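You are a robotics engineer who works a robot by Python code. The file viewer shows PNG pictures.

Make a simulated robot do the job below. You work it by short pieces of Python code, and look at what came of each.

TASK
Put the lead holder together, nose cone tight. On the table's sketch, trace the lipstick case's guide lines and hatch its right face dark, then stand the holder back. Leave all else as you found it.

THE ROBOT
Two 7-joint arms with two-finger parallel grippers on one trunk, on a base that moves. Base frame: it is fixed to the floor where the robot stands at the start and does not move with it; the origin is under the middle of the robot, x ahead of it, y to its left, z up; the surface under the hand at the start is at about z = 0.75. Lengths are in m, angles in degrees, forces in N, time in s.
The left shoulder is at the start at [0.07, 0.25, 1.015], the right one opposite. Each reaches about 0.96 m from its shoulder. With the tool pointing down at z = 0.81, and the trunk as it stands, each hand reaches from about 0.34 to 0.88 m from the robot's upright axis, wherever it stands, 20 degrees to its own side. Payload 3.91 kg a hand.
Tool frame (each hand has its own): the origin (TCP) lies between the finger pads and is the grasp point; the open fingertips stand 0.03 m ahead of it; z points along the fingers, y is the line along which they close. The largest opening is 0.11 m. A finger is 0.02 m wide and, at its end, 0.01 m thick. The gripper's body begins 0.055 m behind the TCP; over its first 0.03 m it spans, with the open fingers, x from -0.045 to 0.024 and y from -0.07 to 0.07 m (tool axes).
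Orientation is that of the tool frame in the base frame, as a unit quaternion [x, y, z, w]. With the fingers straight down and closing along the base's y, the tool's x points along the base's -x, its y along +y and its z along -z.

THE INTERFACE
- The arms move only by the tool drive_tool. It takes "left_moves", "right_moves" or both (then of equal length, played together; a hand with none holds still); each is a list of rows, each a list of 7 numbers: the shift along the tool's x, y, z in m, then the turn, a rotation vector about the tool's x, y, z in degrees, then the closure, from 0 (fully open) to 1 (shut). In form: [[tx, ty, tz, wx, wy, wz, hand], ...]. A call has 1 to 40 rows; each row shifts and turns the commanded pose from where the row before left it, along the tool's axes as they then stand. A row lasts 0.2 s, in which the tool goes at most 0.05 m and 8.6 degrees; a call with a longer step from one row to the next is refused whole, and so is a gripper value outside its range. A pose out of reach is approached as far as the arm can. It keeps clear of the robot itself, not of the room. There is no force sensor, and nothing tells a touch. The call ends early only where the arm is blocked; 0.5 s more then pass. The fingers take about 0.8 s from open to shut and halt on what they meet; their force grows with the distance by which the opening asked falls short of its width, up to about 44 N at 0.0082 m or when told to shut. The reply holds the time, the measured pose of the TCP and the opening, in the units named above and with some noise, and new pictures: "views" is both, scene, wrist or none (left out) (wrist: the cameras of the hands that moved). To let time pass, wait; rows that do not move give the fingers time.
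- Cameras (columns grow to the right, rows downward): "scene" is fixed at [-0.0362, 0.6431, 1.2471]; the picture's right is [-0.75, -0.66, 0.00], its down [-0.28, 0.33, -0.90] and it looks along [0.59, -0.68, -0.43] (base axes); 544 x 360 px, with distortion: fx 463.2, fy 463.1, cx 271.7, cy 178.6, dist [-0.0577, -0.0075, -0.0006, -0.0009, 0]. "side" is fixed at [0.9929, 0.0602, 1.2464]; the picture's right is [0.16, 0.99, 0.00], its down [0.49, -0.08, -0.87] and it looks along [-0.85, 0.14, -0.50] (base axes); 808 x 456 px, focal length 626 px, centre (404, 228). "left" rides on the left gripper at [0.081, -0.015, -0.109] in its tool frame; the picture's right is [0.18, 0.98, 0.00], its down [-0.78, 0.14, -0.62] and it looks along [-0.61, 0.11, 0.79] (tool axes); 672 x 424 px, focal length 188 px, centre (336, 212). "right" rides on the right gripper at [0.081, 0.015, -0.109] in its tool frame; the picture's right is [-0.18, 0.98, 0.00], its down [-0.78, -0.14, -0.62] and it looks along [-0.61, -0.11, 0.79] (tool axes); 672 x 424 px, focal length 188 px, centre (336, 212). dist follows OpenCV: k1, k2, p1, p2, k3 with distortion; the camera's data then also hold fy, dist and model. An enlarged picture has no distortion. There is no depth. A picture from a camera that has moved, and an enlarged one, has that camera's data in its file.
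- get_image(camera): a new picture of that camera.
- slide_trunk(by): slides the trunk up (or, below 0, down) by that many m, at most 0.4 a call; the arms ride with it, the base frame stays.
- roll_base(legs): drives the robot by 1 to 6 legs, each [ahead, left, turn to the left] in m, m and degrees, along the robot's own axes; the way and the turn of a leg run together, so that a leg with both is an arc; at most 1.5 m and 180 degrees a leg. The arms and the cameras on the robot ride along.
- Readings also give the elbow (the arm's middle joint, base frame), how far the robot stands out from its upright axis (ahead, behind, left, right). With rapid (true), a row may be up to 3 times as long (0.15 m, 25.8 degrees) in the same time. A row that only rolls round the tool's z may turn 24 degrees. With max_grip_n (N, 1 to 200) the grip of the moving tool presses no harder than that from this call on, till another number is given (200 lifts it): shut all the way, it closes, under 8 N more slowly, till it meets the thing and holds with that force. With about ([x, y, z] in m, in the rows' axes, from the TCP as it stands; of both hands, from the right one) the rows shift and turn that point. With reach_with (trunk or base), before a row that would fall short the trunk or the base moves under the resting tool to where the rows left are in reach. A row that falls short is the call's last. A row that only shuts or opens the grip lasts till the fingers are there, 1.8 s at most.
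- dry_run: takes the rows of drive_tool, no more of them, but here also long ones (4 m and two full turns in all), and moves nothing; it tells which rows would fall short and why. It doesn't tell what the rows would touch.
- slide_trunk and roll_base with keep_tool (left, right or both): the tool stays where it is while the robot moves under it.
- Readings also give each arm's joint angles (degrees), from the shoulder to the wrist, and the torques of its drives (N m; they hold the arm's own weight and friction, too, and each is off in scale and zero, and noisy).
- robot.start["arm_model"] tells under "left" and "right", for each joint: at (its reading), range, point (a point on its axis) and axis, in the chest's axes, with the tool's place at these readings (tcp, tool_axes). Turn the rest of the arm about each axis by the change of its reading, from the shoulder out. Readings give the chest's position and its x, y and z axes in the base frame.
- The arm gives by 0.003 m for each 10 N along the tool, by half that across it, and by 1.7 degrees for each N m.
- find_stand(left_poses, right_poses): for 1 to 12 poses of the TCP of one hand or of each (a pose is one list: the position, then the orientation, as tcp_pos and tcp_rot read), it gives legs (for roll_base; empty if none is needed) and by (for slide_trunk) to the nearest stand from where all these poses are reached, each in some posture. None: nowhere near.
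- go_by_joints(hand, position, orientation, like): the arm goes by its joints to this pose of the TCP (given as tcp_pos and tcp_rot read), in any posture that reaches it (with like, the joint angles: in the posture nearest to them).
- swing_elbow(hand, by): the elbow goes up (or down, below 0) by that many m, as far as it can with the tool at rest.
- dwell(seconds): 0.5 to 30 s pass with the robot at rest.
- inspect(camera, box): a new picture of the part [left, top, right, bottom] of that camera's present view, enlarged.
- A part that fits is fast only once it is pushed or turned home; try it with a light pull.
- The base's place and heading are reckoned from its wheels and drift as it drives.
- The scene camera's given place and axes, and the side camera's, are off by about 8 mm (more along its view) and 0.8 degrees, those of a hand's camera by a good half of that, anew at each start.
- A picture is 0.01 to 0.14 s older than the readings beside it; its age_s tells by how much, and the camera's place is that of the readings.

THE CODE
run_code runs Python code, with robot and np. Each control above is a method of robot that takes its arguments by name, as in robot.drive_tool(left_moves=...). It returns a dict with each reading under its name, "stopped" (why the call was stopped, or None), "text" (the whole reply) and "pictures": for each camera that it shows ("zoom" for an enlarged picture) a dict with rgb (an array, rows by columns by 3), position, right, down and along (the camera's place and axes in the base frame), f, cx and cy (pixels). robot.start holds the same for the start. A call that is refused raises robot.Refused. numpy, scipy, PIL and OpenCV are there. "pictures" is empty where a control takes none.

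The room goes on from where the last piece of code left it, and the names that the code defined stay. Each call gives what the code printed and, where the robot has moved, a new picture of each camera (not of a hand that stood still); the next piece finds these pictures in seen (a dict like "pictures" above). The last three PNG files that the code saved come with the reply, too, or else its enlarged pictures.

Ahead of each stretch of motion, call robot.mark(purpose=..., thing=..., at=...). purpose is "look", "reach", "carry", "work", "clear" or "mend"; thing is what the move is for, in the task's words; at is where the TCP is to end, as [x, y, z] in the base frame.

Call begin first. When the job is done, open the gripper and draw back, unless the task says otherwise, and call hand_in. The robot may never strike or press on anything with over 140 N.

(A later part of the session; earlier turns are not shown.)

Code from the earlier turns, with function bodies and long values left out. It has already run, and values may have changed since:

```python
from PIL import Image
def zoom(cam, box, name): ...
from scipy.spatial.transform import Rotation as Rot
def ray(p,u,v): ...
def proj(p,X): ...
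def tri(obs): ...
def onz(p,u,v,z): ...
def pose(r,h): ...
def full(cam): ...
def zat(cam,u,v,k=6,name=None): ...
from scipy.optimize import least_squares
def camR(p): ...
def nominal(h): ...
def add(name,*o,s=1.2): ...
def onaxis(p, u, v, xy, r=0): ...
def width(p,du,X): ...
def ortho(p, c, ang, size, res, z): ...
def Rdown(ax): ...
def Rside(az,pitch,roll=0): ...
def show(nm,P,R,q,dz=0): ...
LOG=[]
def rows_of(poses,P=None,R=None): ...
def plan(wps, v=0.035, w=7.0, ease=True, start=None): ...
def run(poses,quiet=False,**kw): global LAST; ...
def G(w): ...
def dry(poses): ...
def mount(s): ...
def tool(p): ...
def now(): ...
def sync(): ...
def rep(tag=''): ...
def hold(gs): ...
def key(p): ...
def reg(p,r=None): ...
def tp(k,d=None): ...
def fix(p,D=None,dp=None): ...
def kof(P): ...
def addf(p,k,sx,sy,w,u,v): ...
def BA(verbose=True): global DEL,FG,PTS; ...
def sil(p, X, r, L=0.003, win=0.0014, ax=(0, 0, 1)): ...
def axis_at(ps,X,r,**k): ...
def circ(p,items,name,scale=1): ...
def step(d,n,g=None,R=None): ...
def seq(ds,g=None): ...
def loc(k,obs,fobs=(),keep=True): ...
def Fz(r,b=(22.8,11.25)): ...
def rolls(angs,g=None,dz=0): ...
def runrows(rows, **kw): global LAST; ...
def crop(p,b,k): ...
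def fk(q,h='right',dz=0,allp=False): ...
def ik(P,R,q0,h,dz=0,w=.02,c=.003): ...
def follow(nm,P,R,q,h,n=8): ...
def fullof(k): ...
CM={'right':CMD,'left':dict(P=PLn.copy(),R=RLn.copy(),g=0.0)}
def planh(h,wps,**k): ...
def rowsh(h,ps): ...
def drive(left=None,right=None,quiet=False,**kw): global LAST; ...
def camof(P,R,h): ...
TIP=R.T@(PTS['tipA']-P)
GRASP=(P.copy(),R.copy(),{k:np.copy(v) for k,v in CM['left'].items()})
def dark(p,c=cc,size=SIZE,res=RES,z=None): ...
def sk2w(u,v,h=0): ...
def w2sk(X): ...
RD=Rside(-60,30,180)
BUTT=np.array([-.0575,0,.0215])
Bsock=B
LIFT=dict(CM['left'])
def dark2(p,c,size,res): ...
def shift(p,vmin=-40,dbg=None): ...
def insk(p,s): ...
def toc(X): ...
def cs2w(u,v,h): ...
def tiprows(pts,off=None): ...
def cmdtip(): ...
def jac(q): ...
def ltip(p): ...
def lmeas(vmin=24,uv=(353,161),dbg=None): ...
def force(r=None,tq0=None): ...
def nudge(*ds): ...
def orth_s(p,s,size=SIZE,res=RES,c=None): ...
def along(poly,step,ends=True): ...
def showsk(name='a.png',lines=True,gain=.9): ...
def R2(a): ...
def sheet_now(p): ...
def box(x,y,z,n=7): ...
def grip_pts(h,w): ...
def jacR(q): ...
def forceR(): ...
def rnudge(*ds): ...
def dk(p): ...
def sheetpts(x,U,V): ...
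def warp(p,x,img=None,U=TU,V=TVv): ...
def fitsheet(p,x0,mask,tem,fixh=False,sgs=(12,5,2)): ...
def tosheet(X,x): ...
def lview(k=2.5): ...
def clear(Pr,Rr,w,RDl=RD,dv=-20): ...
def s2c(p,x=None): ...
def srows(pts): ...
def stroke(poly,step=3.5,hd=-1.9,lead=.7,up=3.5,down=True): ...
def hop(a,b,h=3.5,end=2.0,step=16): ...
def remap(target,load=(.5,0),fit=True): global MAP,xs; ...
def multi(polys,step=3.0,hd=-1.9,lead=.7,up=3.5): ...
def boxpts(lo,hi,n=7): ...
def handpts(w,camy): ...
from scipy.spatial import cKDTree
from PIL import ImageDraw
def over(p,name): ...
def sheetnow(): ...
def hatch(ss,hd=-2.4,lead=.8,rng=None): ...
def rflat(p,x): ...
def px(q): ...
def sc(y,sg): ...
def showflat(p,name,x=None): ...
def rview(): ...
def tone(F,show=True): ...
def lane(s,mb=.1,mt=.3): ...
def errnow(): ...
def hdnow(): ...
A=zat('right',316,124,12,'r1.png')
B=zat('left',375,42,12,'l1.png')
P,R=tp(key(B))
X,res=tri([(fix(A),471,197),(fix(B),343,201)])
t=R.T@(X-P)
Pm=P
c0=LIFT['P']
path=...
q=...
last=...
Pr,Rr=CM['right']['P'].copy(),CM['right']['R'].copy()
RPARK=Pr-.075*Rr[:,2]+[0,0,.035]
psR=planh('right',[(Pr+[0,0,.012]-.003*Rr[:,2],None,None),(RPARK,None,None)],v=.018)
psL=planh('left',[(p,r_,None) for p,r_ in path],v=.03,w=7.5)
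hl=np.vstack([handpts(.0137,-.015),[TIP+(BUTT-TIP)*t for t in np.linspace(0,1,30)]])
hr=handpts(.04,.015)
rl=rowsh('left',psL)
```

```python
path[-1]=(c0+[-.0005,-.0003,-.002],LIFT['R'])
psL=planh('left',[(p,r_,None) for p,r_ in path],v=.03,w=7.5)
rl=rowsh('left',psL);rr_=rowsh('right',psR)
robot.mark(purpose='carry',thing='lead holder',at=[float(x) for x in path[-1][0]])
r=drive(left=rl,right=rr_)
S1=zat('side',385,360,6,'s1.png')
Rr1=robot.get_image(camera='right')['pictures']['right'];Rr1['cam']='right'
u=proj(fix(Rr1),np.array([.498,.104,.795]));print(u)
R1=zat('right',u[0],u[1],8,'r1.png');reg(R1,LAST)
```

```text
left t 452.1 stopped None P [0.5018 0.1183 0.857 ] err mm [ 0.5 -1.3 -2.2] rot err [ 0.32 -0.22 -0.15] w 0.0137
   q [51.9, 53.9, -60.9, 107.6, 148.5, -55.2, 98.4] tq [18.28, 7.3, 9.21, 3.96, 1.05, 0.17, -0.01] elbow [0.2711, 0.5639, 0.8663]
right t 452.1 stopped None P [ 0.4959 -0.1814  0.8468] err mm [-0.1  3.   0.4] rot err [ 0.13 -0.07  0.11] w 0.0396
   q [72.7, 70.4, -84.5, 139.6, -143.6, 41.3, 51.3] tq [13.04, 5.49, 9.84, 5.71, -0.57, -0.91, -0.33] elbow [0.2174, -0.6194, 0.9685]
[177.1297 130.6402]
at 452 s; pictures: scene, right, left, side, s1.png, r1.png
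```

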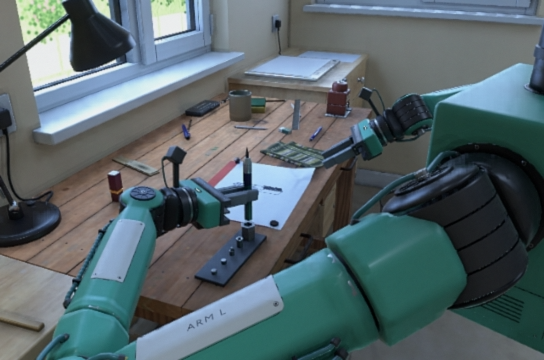

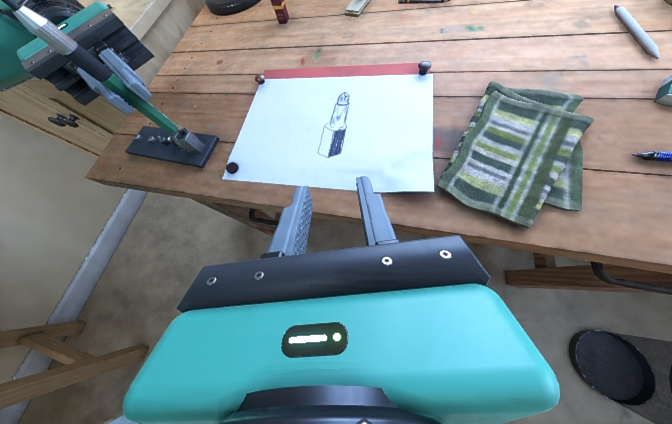

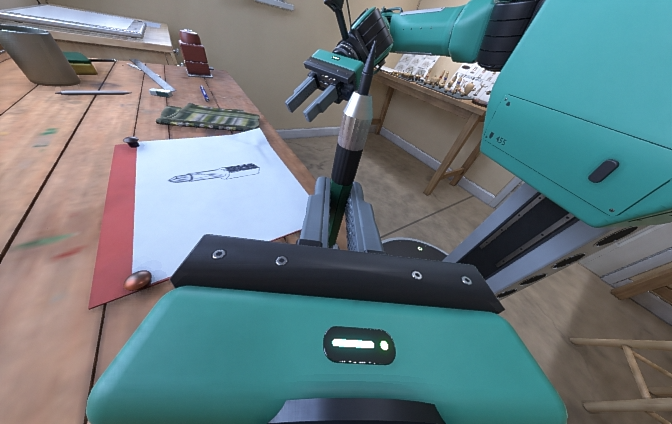

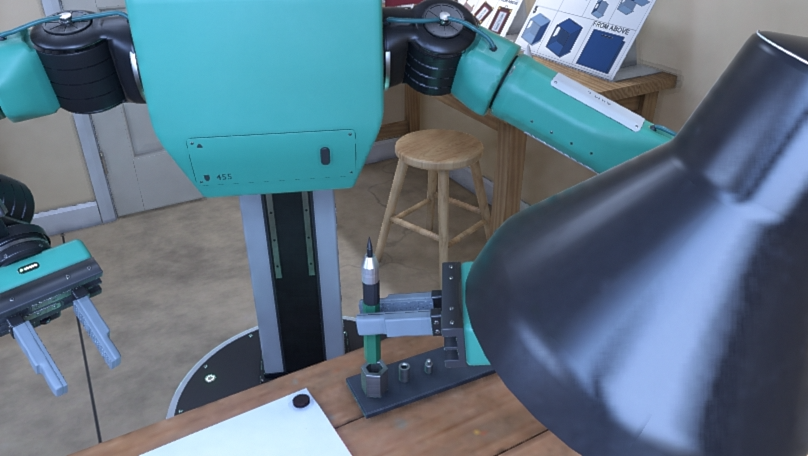

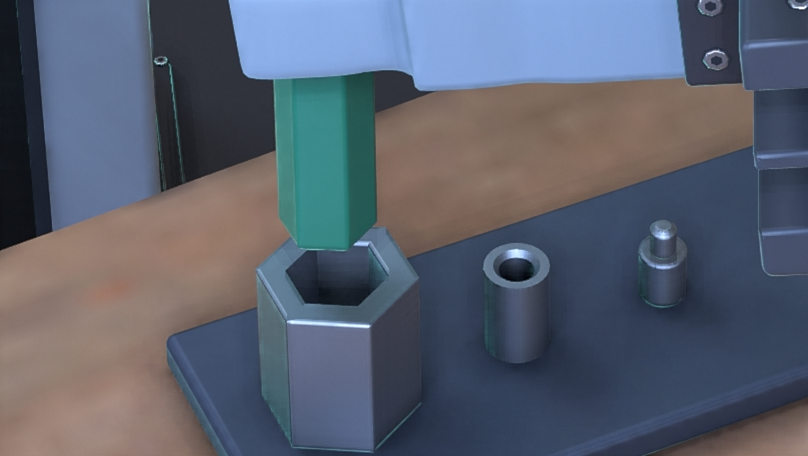

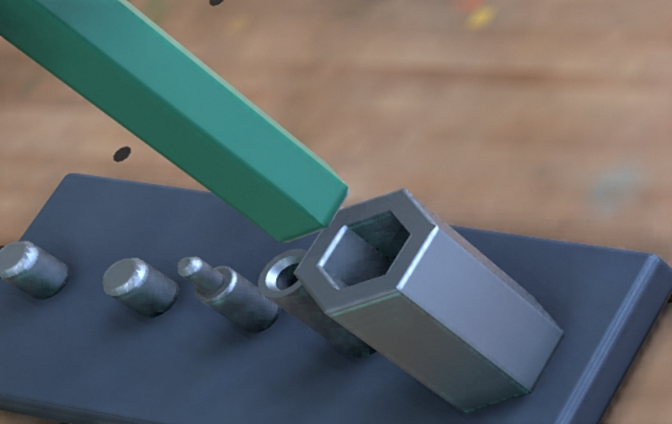

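```python
def hexc(c,yaw,r): a=np.radians(yaw+30+60*np.arange(6));return np.array(c)+r*np.stack([np.cos(a),np.sin(a),0*a],1)
obsS=dict(out=[(257,271),(290,322),(371,324),(418,279),(386,228)],inn=[(285,274),(305,303),(357,305),(389,275),(368,244)],butt=[(279,217),(298,248),(347,250),(377,222)])
obsR=dict(out=[(296,273),(328,313),(400,289),(437,226),(405,190),(335,211)],inn=[(317,265),(339,289),(385,273),(410,233),(389,210),(344,225)],butt=[(283,242),(326,226),(348,186)])
def fithex(views,b0):
    def model(x,i):
        p=fix(views[i][0]);o=x[11+2*i:13+2*i]
        return dict(out=proj(p,hexc([x[0],x[1],.7876],x[2],x[3]))+o,inn=proj(p,hexc([x[0],x[1],.7876],x[2],x[4]))+o,butt=proj(p,hexc(x[5:8],x[8],x[9]))+o)
    x0=np.r_[.498,.104,-11.7,.014,.009,b0,-11.7,.0083,0,np.zeros(2*len(views))]
    for i,(p,ob) in enumerate(views):
        m=model(x0,i)['out'];pts=np.array(ob['out'],float);d=(pts.max(0)+pts.min(0))/2-(m.max(0)+m.min(0))/2;x0[11+2*i:13+2*i]=d
    def res(x):
        out=[]
        for i,(p,ob) in enumerate(views):
            m=model(x,i)
            for k,pts in ob.items():
                for q in pts: d=m[k]-q;out+=list(d[np.argmin((d**2).sum(1))])
        return np.r_[out,(x[0]-.498)*2e3,(x[1]-.104)*2e3,x[10]]
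    s=least_squares(res,x0,x_scale=np.r_[.001,.001,1,.001,.001,.001,.001,.001,1,.001,1,np.ones(2*len(views))]);x=s.x
    print('socket',x[:2].round(4),'yaw',x[2].round(1),'r out/in',(x[3:5]*1000).round(2),'| butt-socket mm',((x[5:8]-[x[0],x[1],.7876])*1000).round(2),'yaw',x[8].round(1),'r',(x[9]*1000).round(2),'off',x[11:].round(1),'rms',np.sqrt(np.mean(s.fun**2)).round(2))
    return x,model
P,R=tp(key(reg and zat('left',380,50,4))) if False else pose(LAST,'left')
print('butt by arm',(P+R@BUTT).round(4),'axis',(R@(TIP-BUTT)/np.linalg.norm(TIP-BUTT)).round(4))
x,model=fithex([(S1,obsS),(R1,obsR)],[.499,.102,.7975])
for i,(p,nm) in enumerate(((S1,'s1.png'),(R1,'r1.png'))):
    im=Image.fromarray(p['rgb']).resize((p['rgb'].shape[1]*2,p['rgb'].shape[0]*2),Image.BICUBIC);d=ImageDraw.Draw(im)
    for k,m in model(x,i).items(): d.line([tuple(2*a) for a in np.vstack([m,m[:1]])],fill='red' if k!='butt' else 'yellow')
    im.crop((400,250,1000,750)).resize((1200,1000),Image.BICUBIC).save(nm)
C1=zat('scene',248,205,5,'c1.png')
```

```text
butt by arm [0.4989 0.1036 0.7975] axis [-0.0062 -0.0189  0.9998]
socket [0.4987 0.1041] yaw -12.7 r out/in [14.32  9.22] | butt-socket mm [-1.47 -1.68 10.01] yaw -11.6 r 7.79 off [ -8.   -7.2 -10.2   9.8] rms 3.46
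at 452 s; pictures: s1.png, r1.png, c1.png
```

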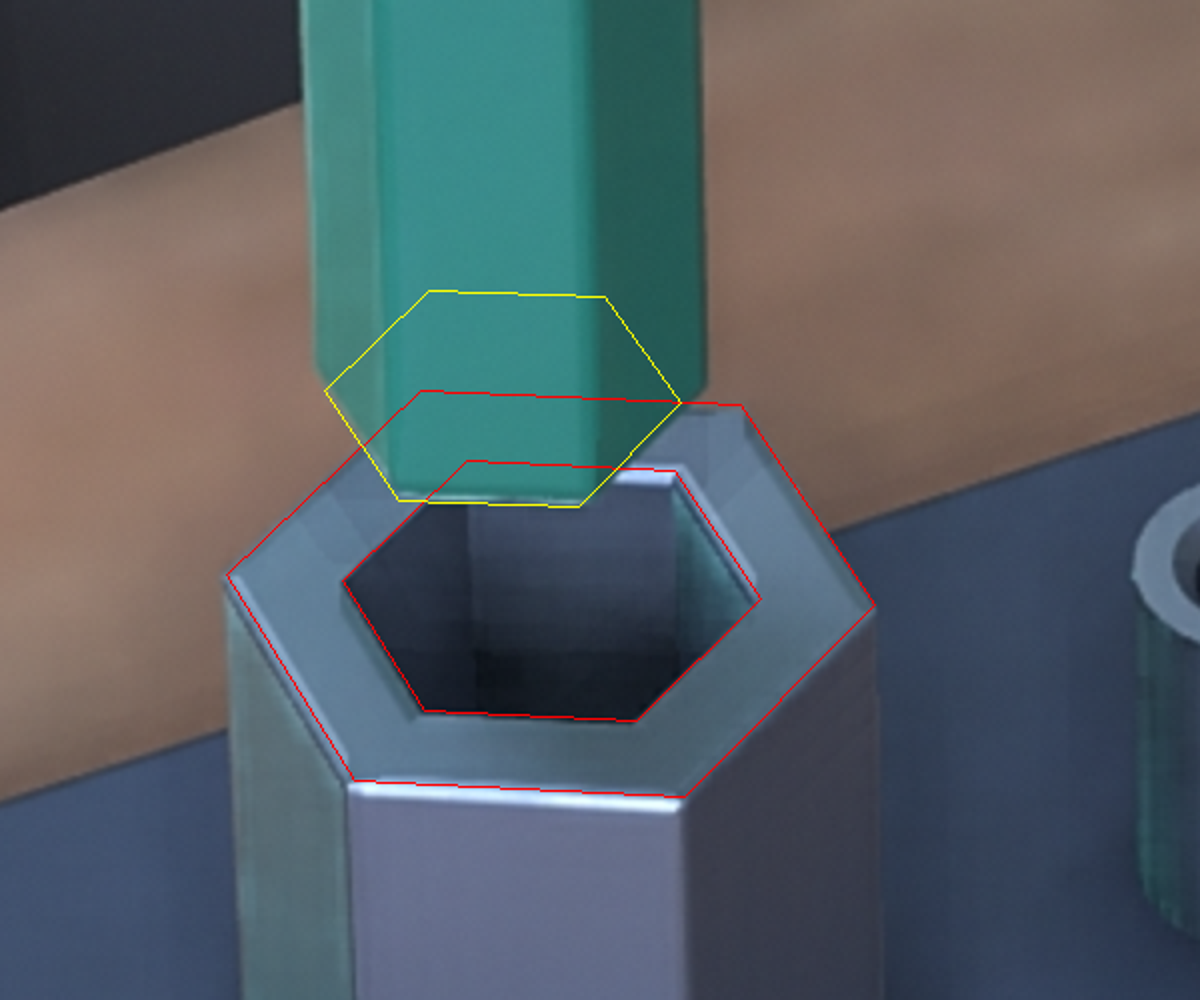

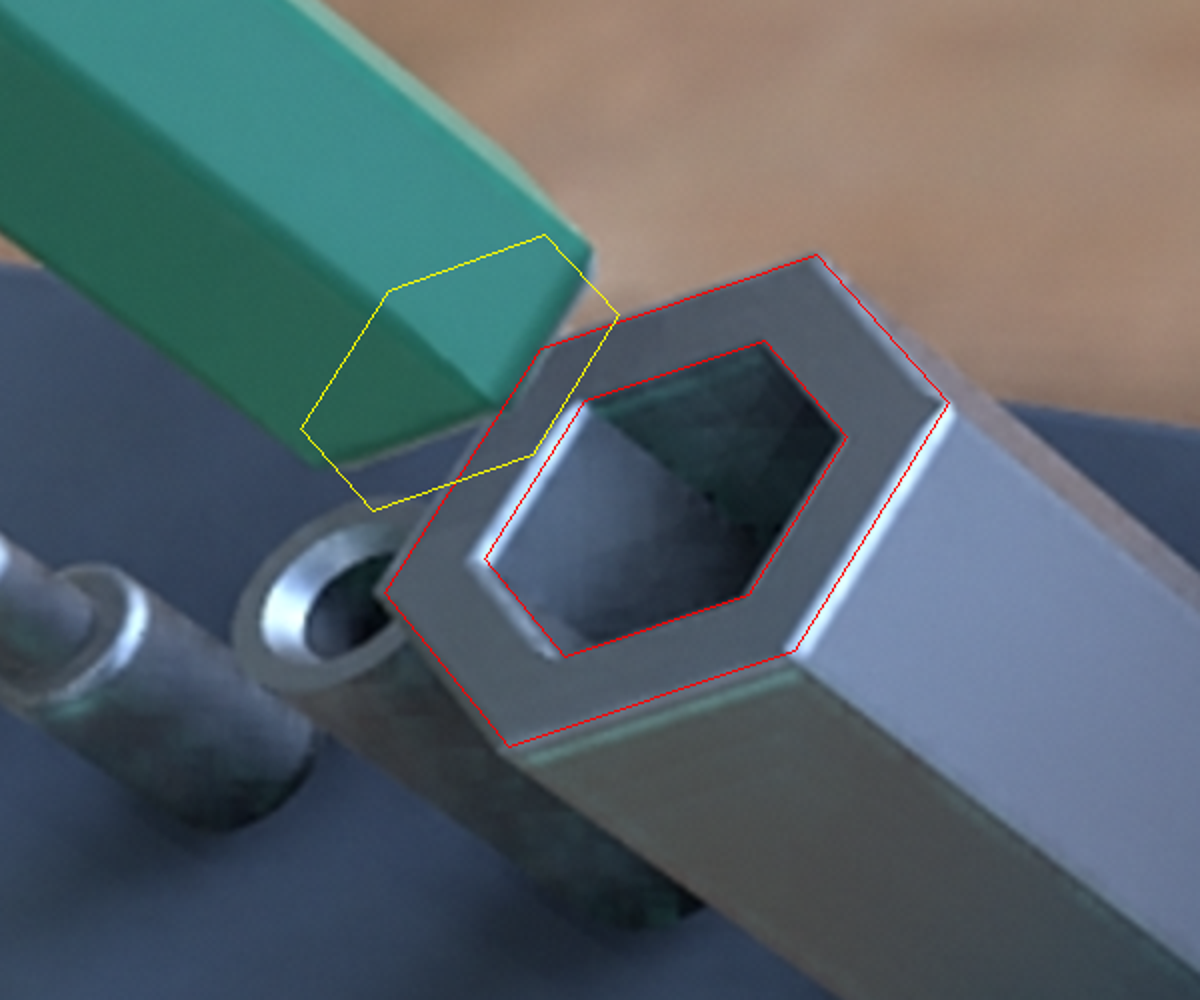

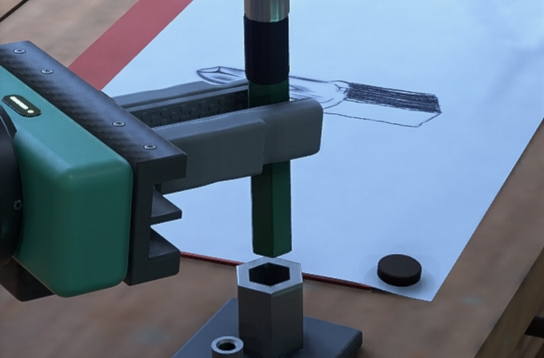

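```python
x,model=fithex([(S1,obsS),(R1,obsR)],[.4995,.103,.8005])
for i,(p,nm) in enumerate(((S1,'s1.png'),(R1,'r1.png'))):
    im=Image.fromarray(p['rgb']).resize((p['rgb'].shape[1]*2,p['rgb'].shape[0]*2),Image.BICUBIC);d=ImageDraw.Draw(im)
    for k,m in model(x,i).items(): d.line([tuple(2*a) for a in np.vstack([m,m[:1]])],fill='red' if k!='butt' else 'yellow')
    im.crop((400,250,1000,750)).save(nm)
C1=zat('scene',248,221,14)
Image.fromarray((255*(C1['rgb']/255.)**.6).astype(np.uint8)).resize((1088,720),Image.BICUBIC).save('c1.png');print(C1['rgb'].shape)
```

```text
socket [0.4979 0.1038] yaw -12.5 r out/in [14.31  9.21] | butt-socket mm [-0.25 -1.44 12.39] yaw -11.6 r 8.52 off [-6.8 -2.9 -8.7  6.3] rms 1.11
(358, 544, 3)
at 452 s; pictures: s1.png, r1.png, c1.png
```

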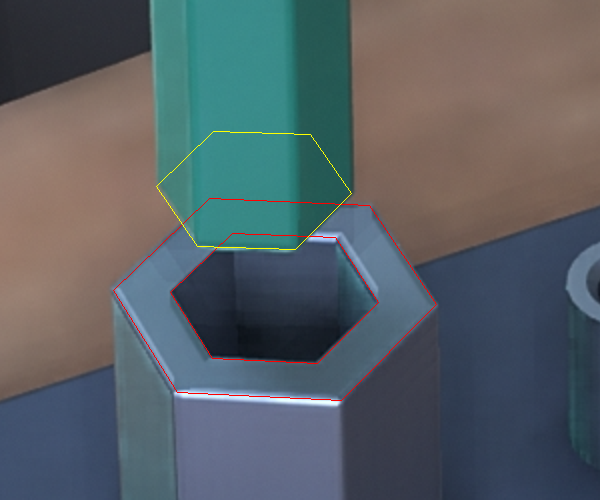

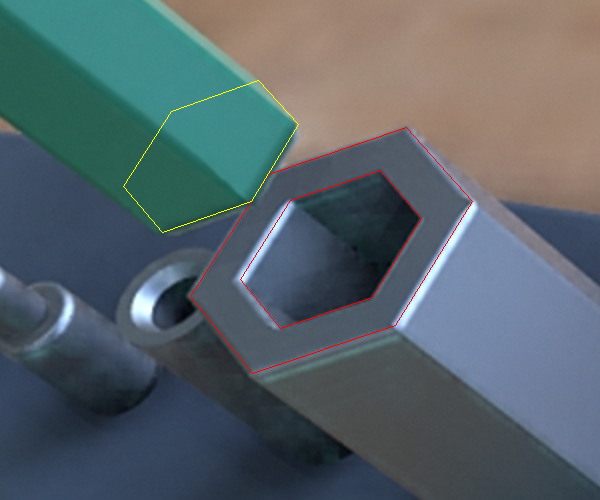

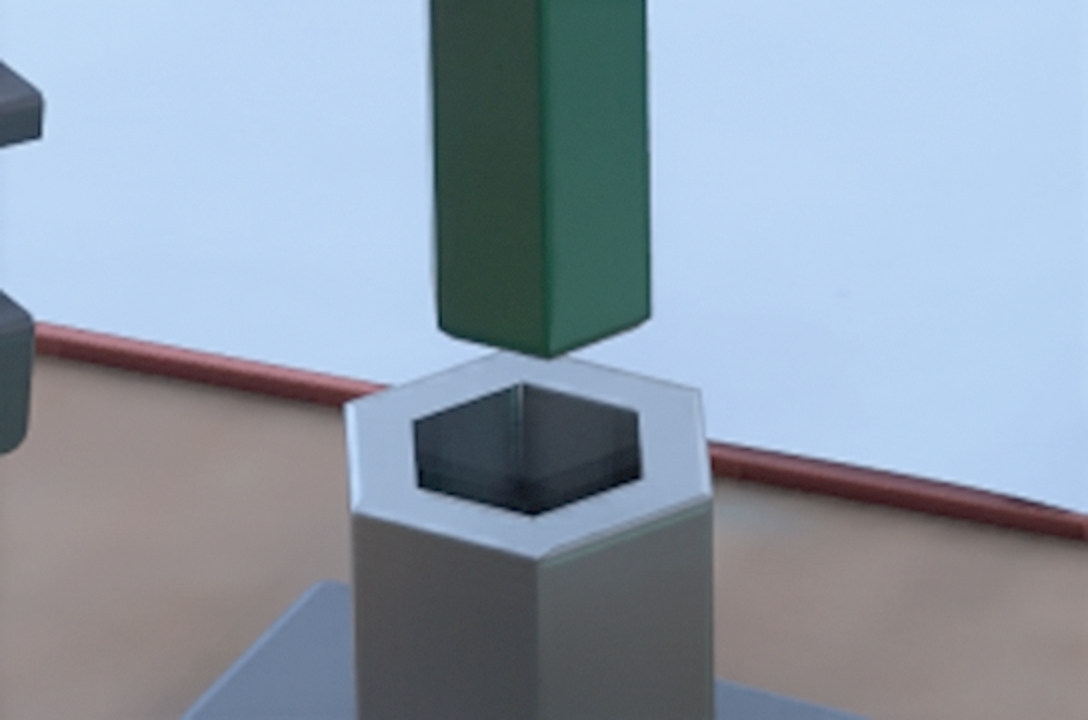

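```python
sc_=np.array([.5,358/720])
obsC={k:[tuple(np.array(q)*sc_) for q in v] for k,v in dict(out=[(345,403),(355,512),(538,558),(712,497),(700,390),(520,348)],inn=[(414,421),(418,486),(534,516),(642,478),(638,412),(521,383)],butt=[(438,330),(549,359),(651,318)]).items()}
x,model=fithex([(S1,obsS),(R1,obsR),(C1,obsC)],[.4985,.1025,.8])
XB=x.copy()
S2=zat('side',371,245,8,'s1.png');C2=zat('scene',247,155,8,'c1.png')
u=proj(fix(Rr1),P+R@TIP);print(u)
print(proj(fix(S2),P+R@TIP),proj(fix(C2),P+R@TIP))
print('butt by arm in S1',proj(fix(S1),P+R@BUTT),'fit',proj(fix(S1),x[5:8])+x[11:13],'C1',proj(fix(C1),P+R@BUTT),'fit',proj(fix(C1),x[5:8])+x[15:17])
```

```text
socket [0.4981 0.1038] yaw -12.7 r out/in [14.34  9.13] | butt-socket mm [-0.3  -1.3  12.25] yaw -11.9 r 8.55 off [-6.9 -3.6 -9.4  6.8  8.4 -3.7] rms 1.04
[-26.4806 -30.76  ]
[382.7114 178.617 ] [272.4094 121.7801]
butt by arm in S1 [341.8138 237.7963] fit [327.7666 220.1852] C1 [251.5009 164.0497] fit [270.6132 145.4929]
at 452 s; pictures: s1.png, c1.png
```

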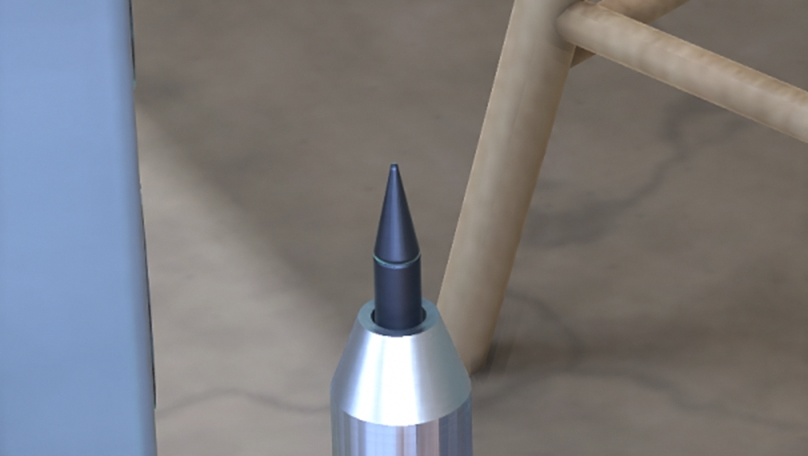

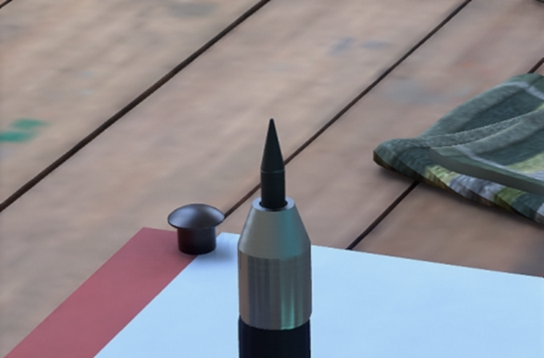

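```python
T_,r1_=tri([(fix(S2),394,164),(fix(C2),272,119)])
bs=proj(fix(S1),XB[5:8])+XB[11:13];bc=proj(fix(C1),XB[5:8])+XB[15:17]
B_,r2_=tri([(fix(S1),*bs),(fix(C1),*bc)])
ax=T_-B_;print(T_,r1_,B_,r2_,'len',np.linalg.norm(ax),'lean deg x,y',np.degrees(ax[:2]/ax[2]).round(2))
print(force(LAST),LAST['left_joint torques'])
```

```text
[0.4968 0.1021 0.9483] [0.0001, 0.0001] [0.4971 0.1014 0.8002] [0.0, 0.0] len 0.14810862799408955 lean deg x,y [-0.12  0.27]
[11.5 -3.8 -1.6] [18.28, 7.3, 9.21, 3.96, 1.05, 0.17, -0.01]
at 452 s; pictures: none, as the robot has not moved
```

```python
BT=np.array([-.056,0.0003,.0228])
def lmove(d,yaw=0,n=3,ease=True):
    c=CM['left'];B0=c['P']+c['R']@BT;out=[]
    for t in ((1-np.cos(np.linspace(0,np.pi,n+1)[1:]))/2 if ease else np.linspace(0,1,n+1)[1:]):
        R_=Rot.from_euler('z',yaw*t,degrees=True).as_matrix()@c['R'];out.append((B0+np.array(d)/1000*t-R_@BT,R_,1.0))
    return rowsh('left',out)
robot.mark(purpose='carry',thing='lead holder',at=[.5021,.1196,.8165])
r=drive(left=lmove((.3,1.3,-10.2),-.7,4))
S3=zat('side',385,360,6,'s1.png');u=(177.1297,130.6402);R3=zat('right',u[0],u[1],8,'r1.png');reg(R3,LAST)
C3=zat('scene',248,221,14)
Image.fromarray((255*(C3['rgb']/255.)**.6).astype(np.uint8)).resize((1088,720),Image.BICUBIC).save('c1.png')
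```

```text
left t 453.9 stopped None P [0.5028 0.1211 0.8472] err mm [ 1.   0.3 -1.8] rot err [ 0.17 -0.01  0.15] w 0.0137
   q [50.9, 53.6, -60.9, 106.6, 148.6, -56.2, 97.0] tq [19.14, 7.15, 8.68, 3.83, 0.87, 0.3, 0.07] elbow [0.2696, 0.5639, 0.8584]
at 454 s; pictures: scene, left, side, s1.png, r1.png, c1.png
```

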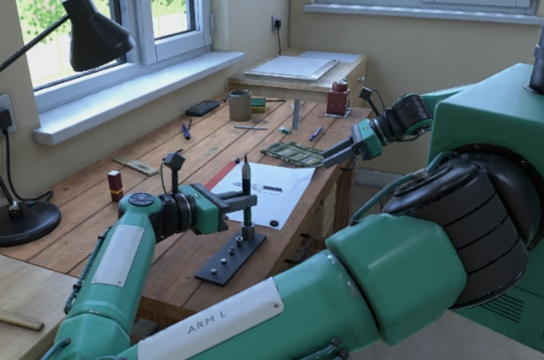

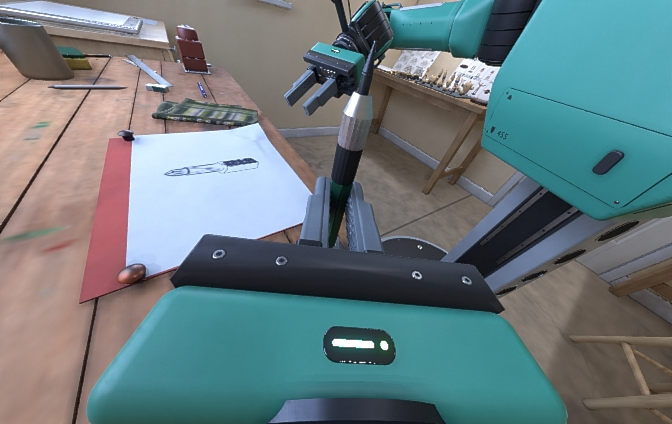

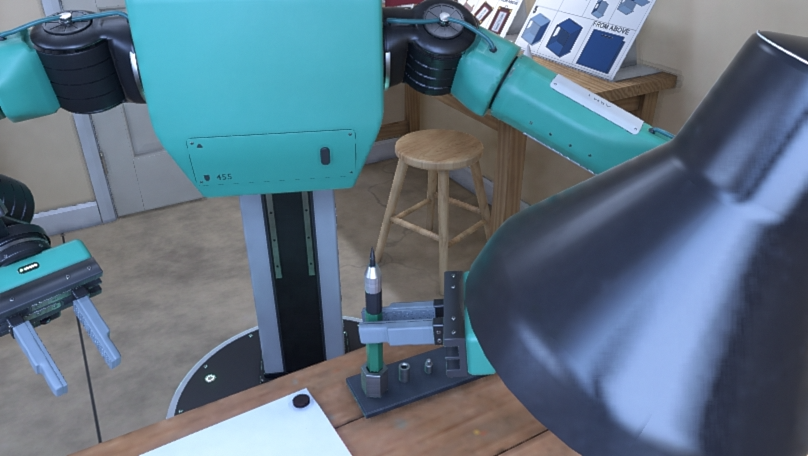

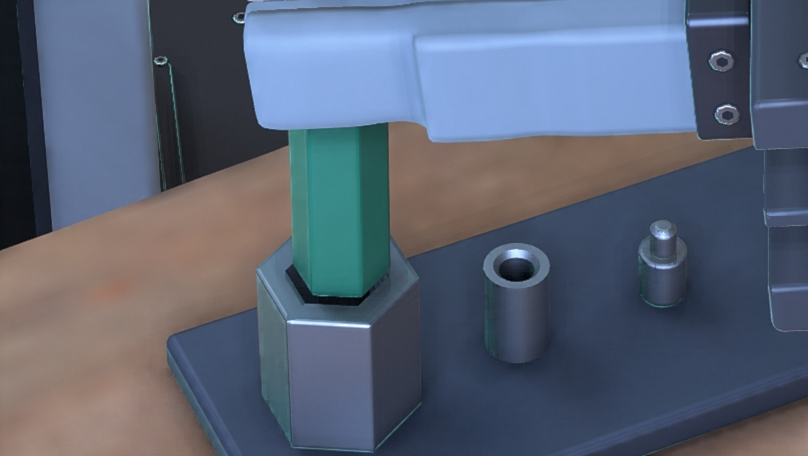

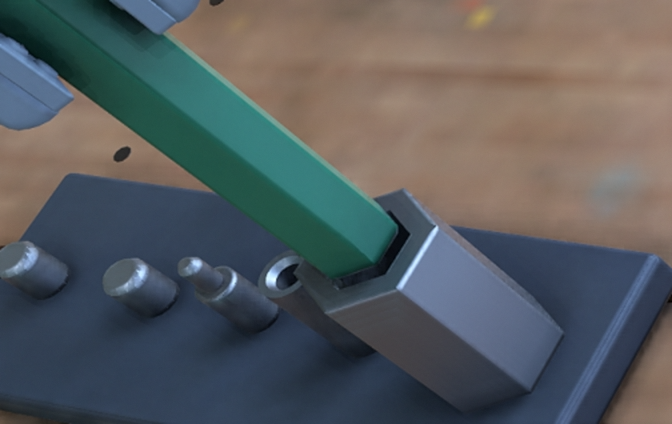

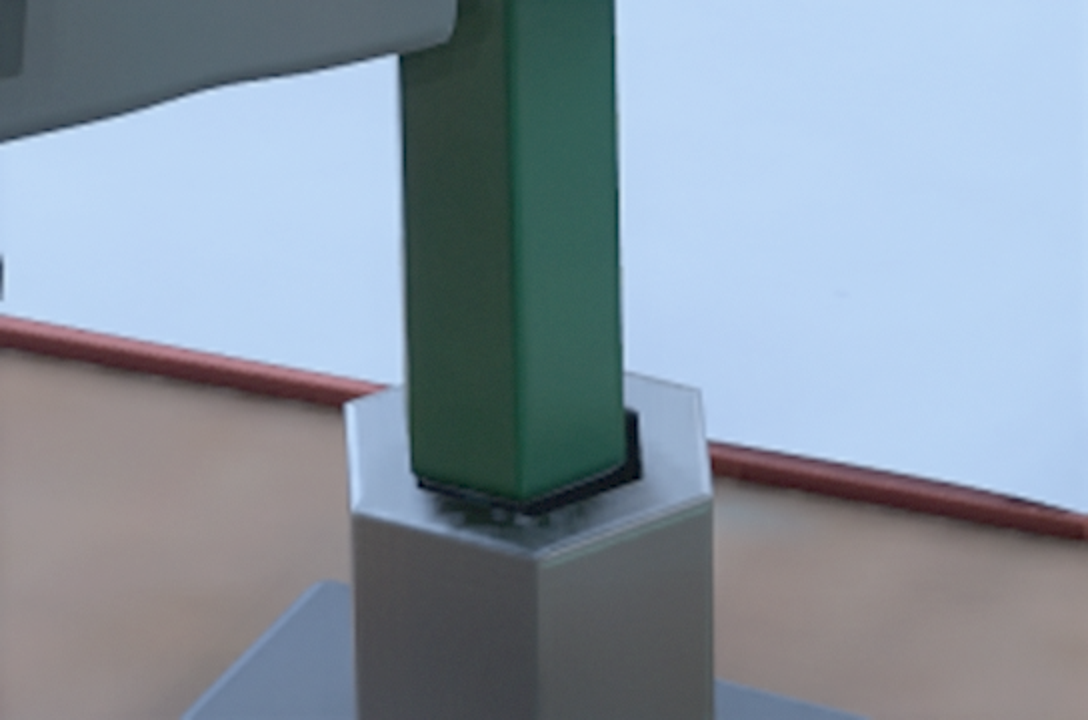

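```python
oS=dict(obsS,butt=[(293,263),(311,294),(361,297),(390,268)]);oR=dict(obsR,butt=[(332,279),(376,264),(397,225)]);oC=dict(obsC,butt=[tuple(np.array(q)*sc_) for q in [(413,472),(523,501),(626,461)]])
x,model=fithex([(S1,oS),(R1,oR),(C1,oC)],[.4988,.1045,.7895])
```

```text
socket [0.4979 0.1038] yaw -12.7 r out/in [14.34  9.13] | butt-socket mm [0.11 0.83 1.64] yaw -12.8 r 8.62 off [-7.  -3.2 -8.8  6.3  7.8 -4.1] rms 1.02
at 454 s; pictures: none, as the robot has not moved
```

```python
c=CM['left'];P0=c['P'].copy()
ps=[(P0+np.array(d)/1000,c['R'],1.0) for d in ((-.12,-.75,-.4),(-.12,-.75,-1.6),(-.12,-.75,-3.2),(-.12,-.75,-4.6))]
tq0=np.array(LAST['left_joint torques'])
r=drive(left=rowsh('left',ps))
print(force(LAST,tq0))
S3=zat('side',385,360,6,'s1.png');R3=zat('right',u[0],u[1],8,'r1.png')
C3=zat('scene',248,221,14)
Image.fromarray((255*(C3['rgb']/255.)**.6).astype(np.uint8)).save('c1.png')
```

```text
left t 455.0 stopped None P [0.5018 0.1206 0.8435] err mm [ 0.1  0.5 -0.9] rot err [ 0.23  0.05 -0.01] w 0.0137
   q [50.6, 53.3, -61.0, 106.2, 148.5, -56.3, 96.7] tq [19.42, 7.13, 9.26, 3.33, 0.83, 0.38, 0.08] elbow [0.2699, 0.5597, 0.8585]
[ 0.3 -0.6  0.2]
at 455 s; pictures: scene, left, side, s1.png, r1.png, c1.png
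```

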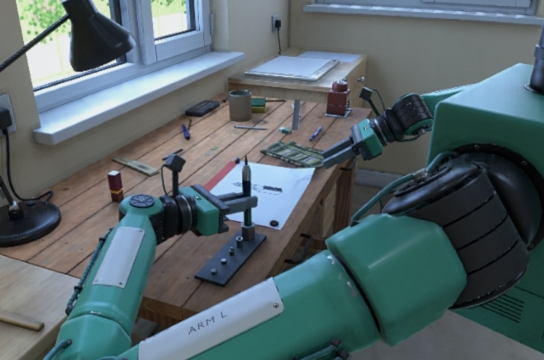

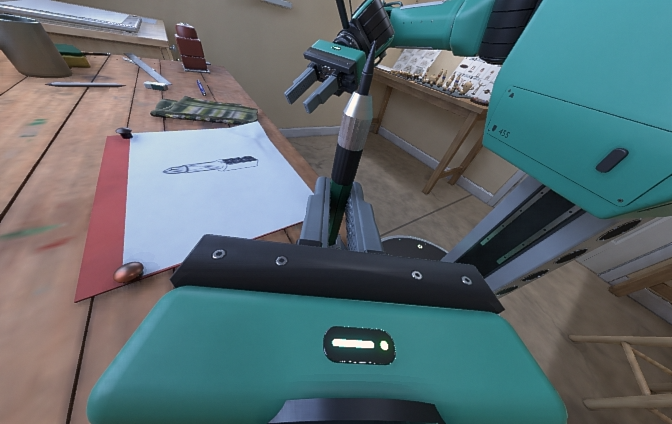

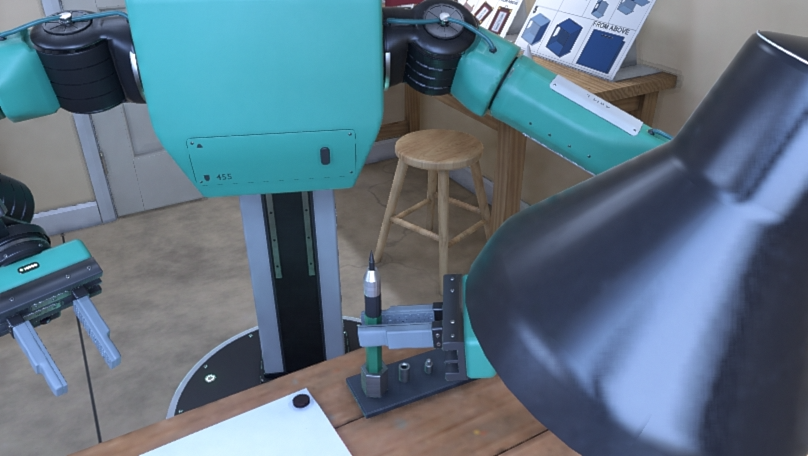

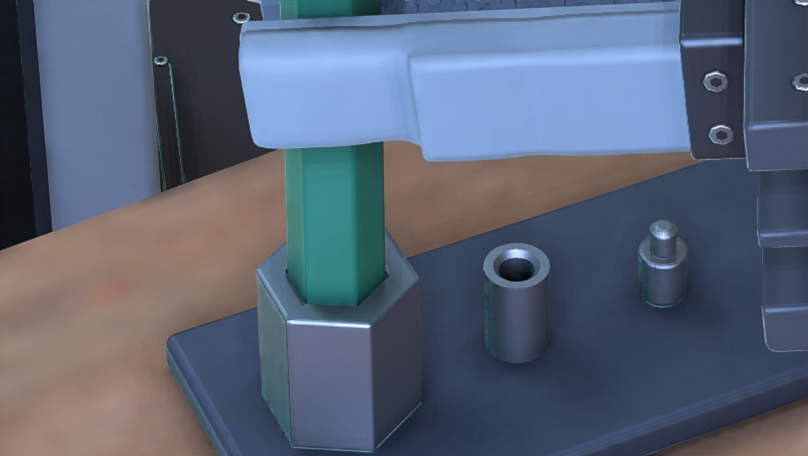

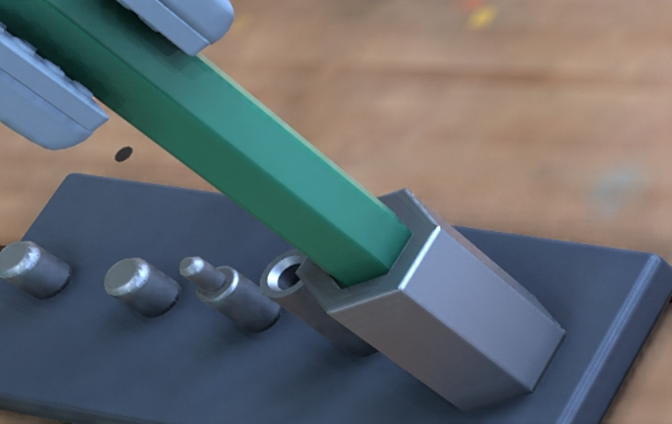

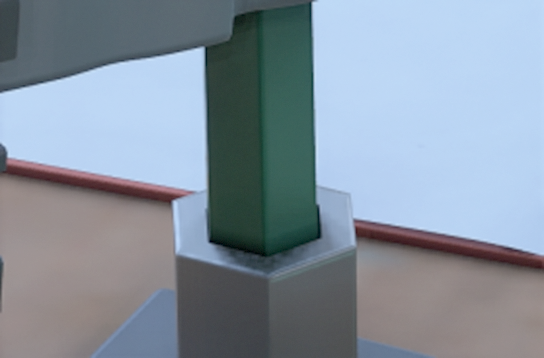

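```python
tq0=np.array(LAST['left_joint torques'])
r=drive(left=lmove((0,.1,-25.3),0,8))
print(force(LAST,tq0),'grasp was',GRASP[0])
S3=zat('side',400,365,5,'s1.png');R3=zat('right',u[0],u[1],6,'r1.png')
Image.fromarray(Bsock['rgb']).save('b0.png')
```

```text
left t 456.9 stopped None P [0.5002 0.1187 0.8163] err mm [-1.5 -1.5 -2.8] rot err [0.23 0.04 0.22] w 0.0137
   q [48.1, 52.5, -61.3, 104.6, 147.7, -56.7, 93.9] tq [18.3, 7.74, 8.73, 4.75, 0.68, 0.3, 0.07] elbow [0.2692, 0.5558, 0.8453]
[-1.5  1.5  0.2] grasp was [0.5012 0.1182 0.8174]
at 457 s; pictures: scene, left, side, s1.png, r1.png, b0.png
```

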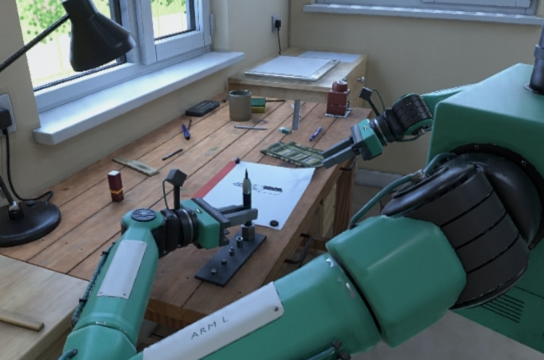

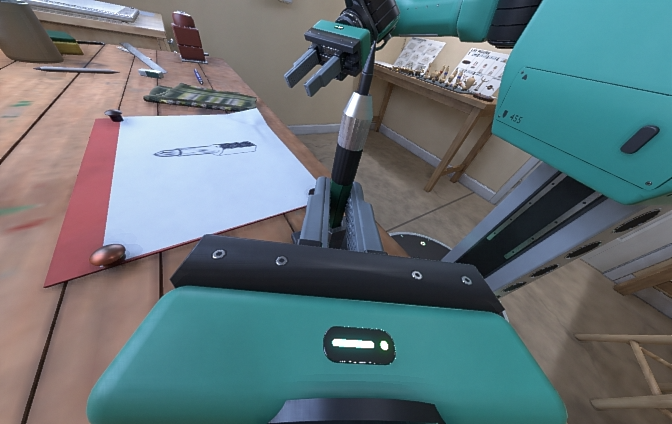

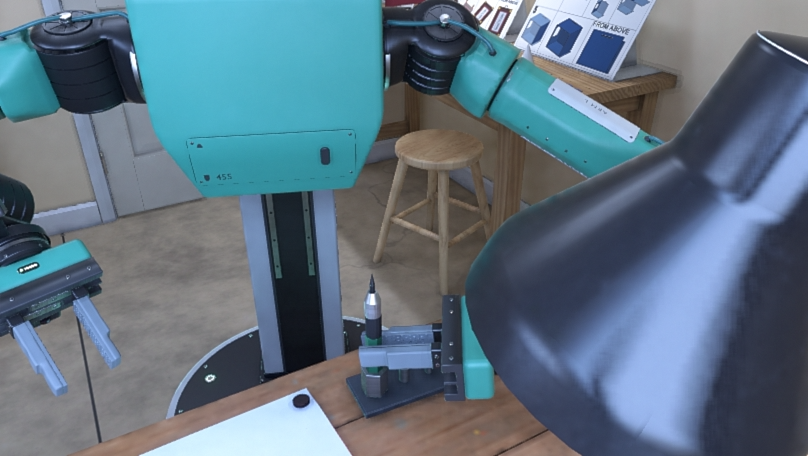

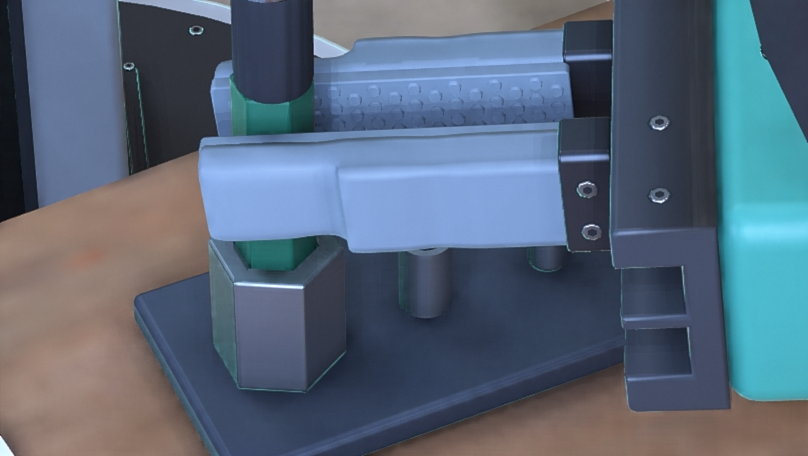

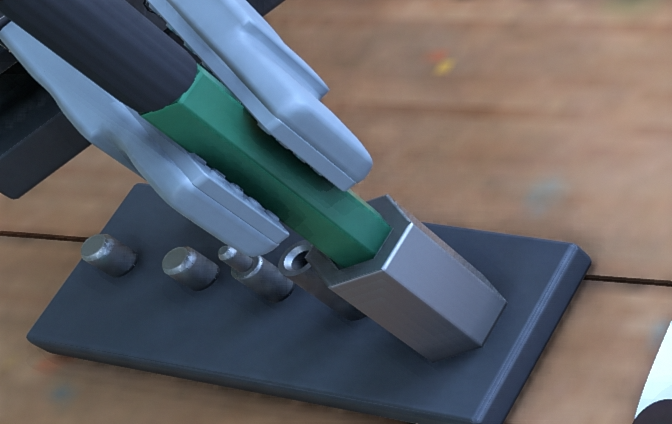

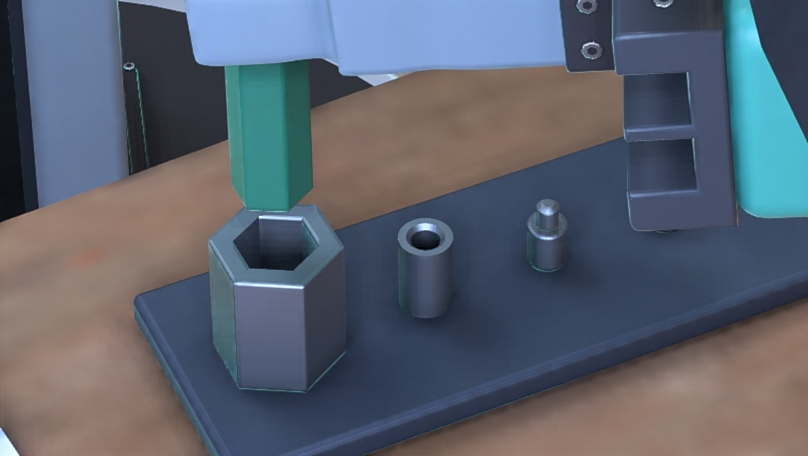

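```python
a=zat('right',335,125,4.5,'r1.png');b=zat('left',205,152,5,'l1.png');c_=zat('scene',262,192,5,'c1.png')
```

```text
at 457 s; pictures: r1.png, l1.png, c1.png
```

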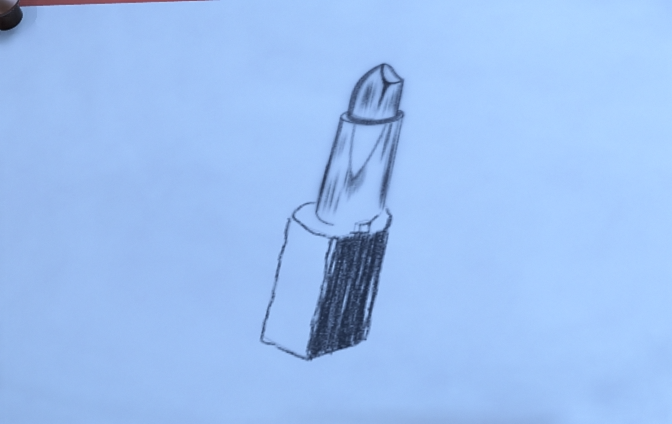

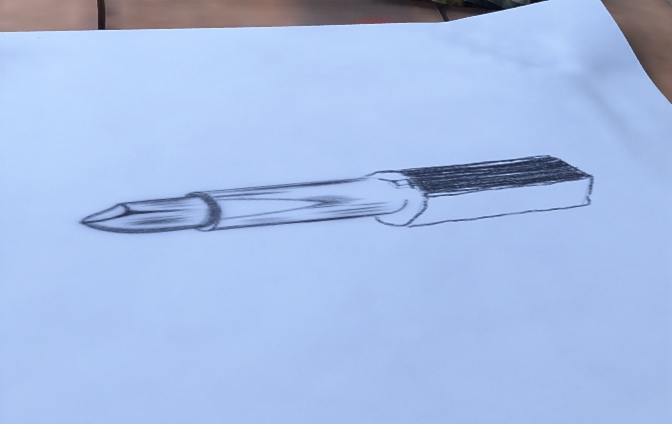

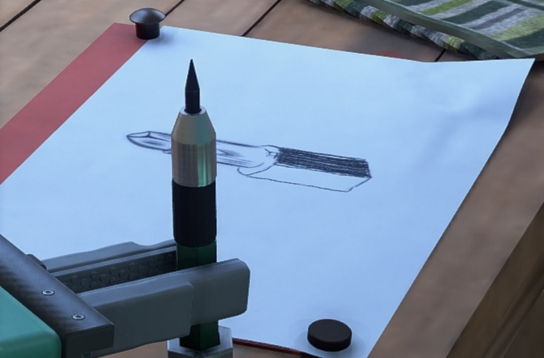

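```python
c=CM['left'];z=c['R'][:,2]
endL=c['P']-.075*z+[0,0,.065]
cR=CM['right'];endR=cR['P']+[.005,-.045,.045]
psL=planh('left',[(c['P']-.04*z+[0,0,.008],None,.2),(endL,None,0.)],v=.02,start=(c['P'],c['R'],G(.045)))
psR=planh('right',[(endR,None,0.)],v=.012)
rl=rowsh('left',psL);rr_=rowsh('right',psR)
n=max(len(rl),len(rr_));pad=lambda a:[[float(v) for v in x] for x in a]+[[0,0,0,0,0,0,float(a[-1][6])]]*(n-len(a))
dr=robot.dry_run(left_moves=pad(rl),right_moves=pad(rr_))['text'];print(dr[:300],len(rl),len(rr_))
if 'every row is in reach' in dr:
    robot.mark(purpose='clear',thing='lead holder',at=[float(x) for x in endL])
    r=drive(left=[[0,0,0,0,0,0,G(.045)]])
    if r['left_gripper_width']>.035:
        r=drive(left=rl,right=rr_)
S4=zat('side',385,335,3,'s1.png');C4=zat('scene',250,205,3.5,'c1.png');L4=zat('left',345,185,3,'l1.png')
```

```text
every row is in reach 8 8
left t 457.5 stopped None P [0.4997 0.1187 0.8164] err mm [-2.  -1.5 -2.7] rot err [ 0.23  0.05 -0.01] w 0.0446
   q [48.1, 52.6, -61.3, 104.7, 147.7, -56.6, 94.0] tq [18.23, 8.34, 9.27, 4.69, 0.87, 0.11, -0.02] elbow [0.2692, 0.5558, 0.8453]
left t 460.3 stopped None P [0.5181 0.1923 0.8889] err mm [ 0.4 -0.7 -3. ] rot err [0.   0.06 0.22] w 0.1082
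   q [49.1, 58.1, -51.1, 102.8, 151.1, -66.9, 99.9] tq [17.77, 9.08, 9.19, 3.56, 0.98, 0.2, 0.04] elbow [0.2489, 0.5804, 0.8731]
right t 460.3 stopped None P [ 0.4998 -0.226   0.8927] err mm [-1.2  3.4  1.3] rot err [-0.06  0.02  0.13] w 0.1077
   q [79.8, 78.1, -82.5, 138.6, -124.6, 38.2, 37.6] tq [11.25, 5.06, 9.92, 4.56, -0.58, -1.1, -0.28] elbow [0.1717, -0.6367, 0.9932]
at 460 s; pictures: scene, right, left, side, s1.png, c1.png, l1.png
```

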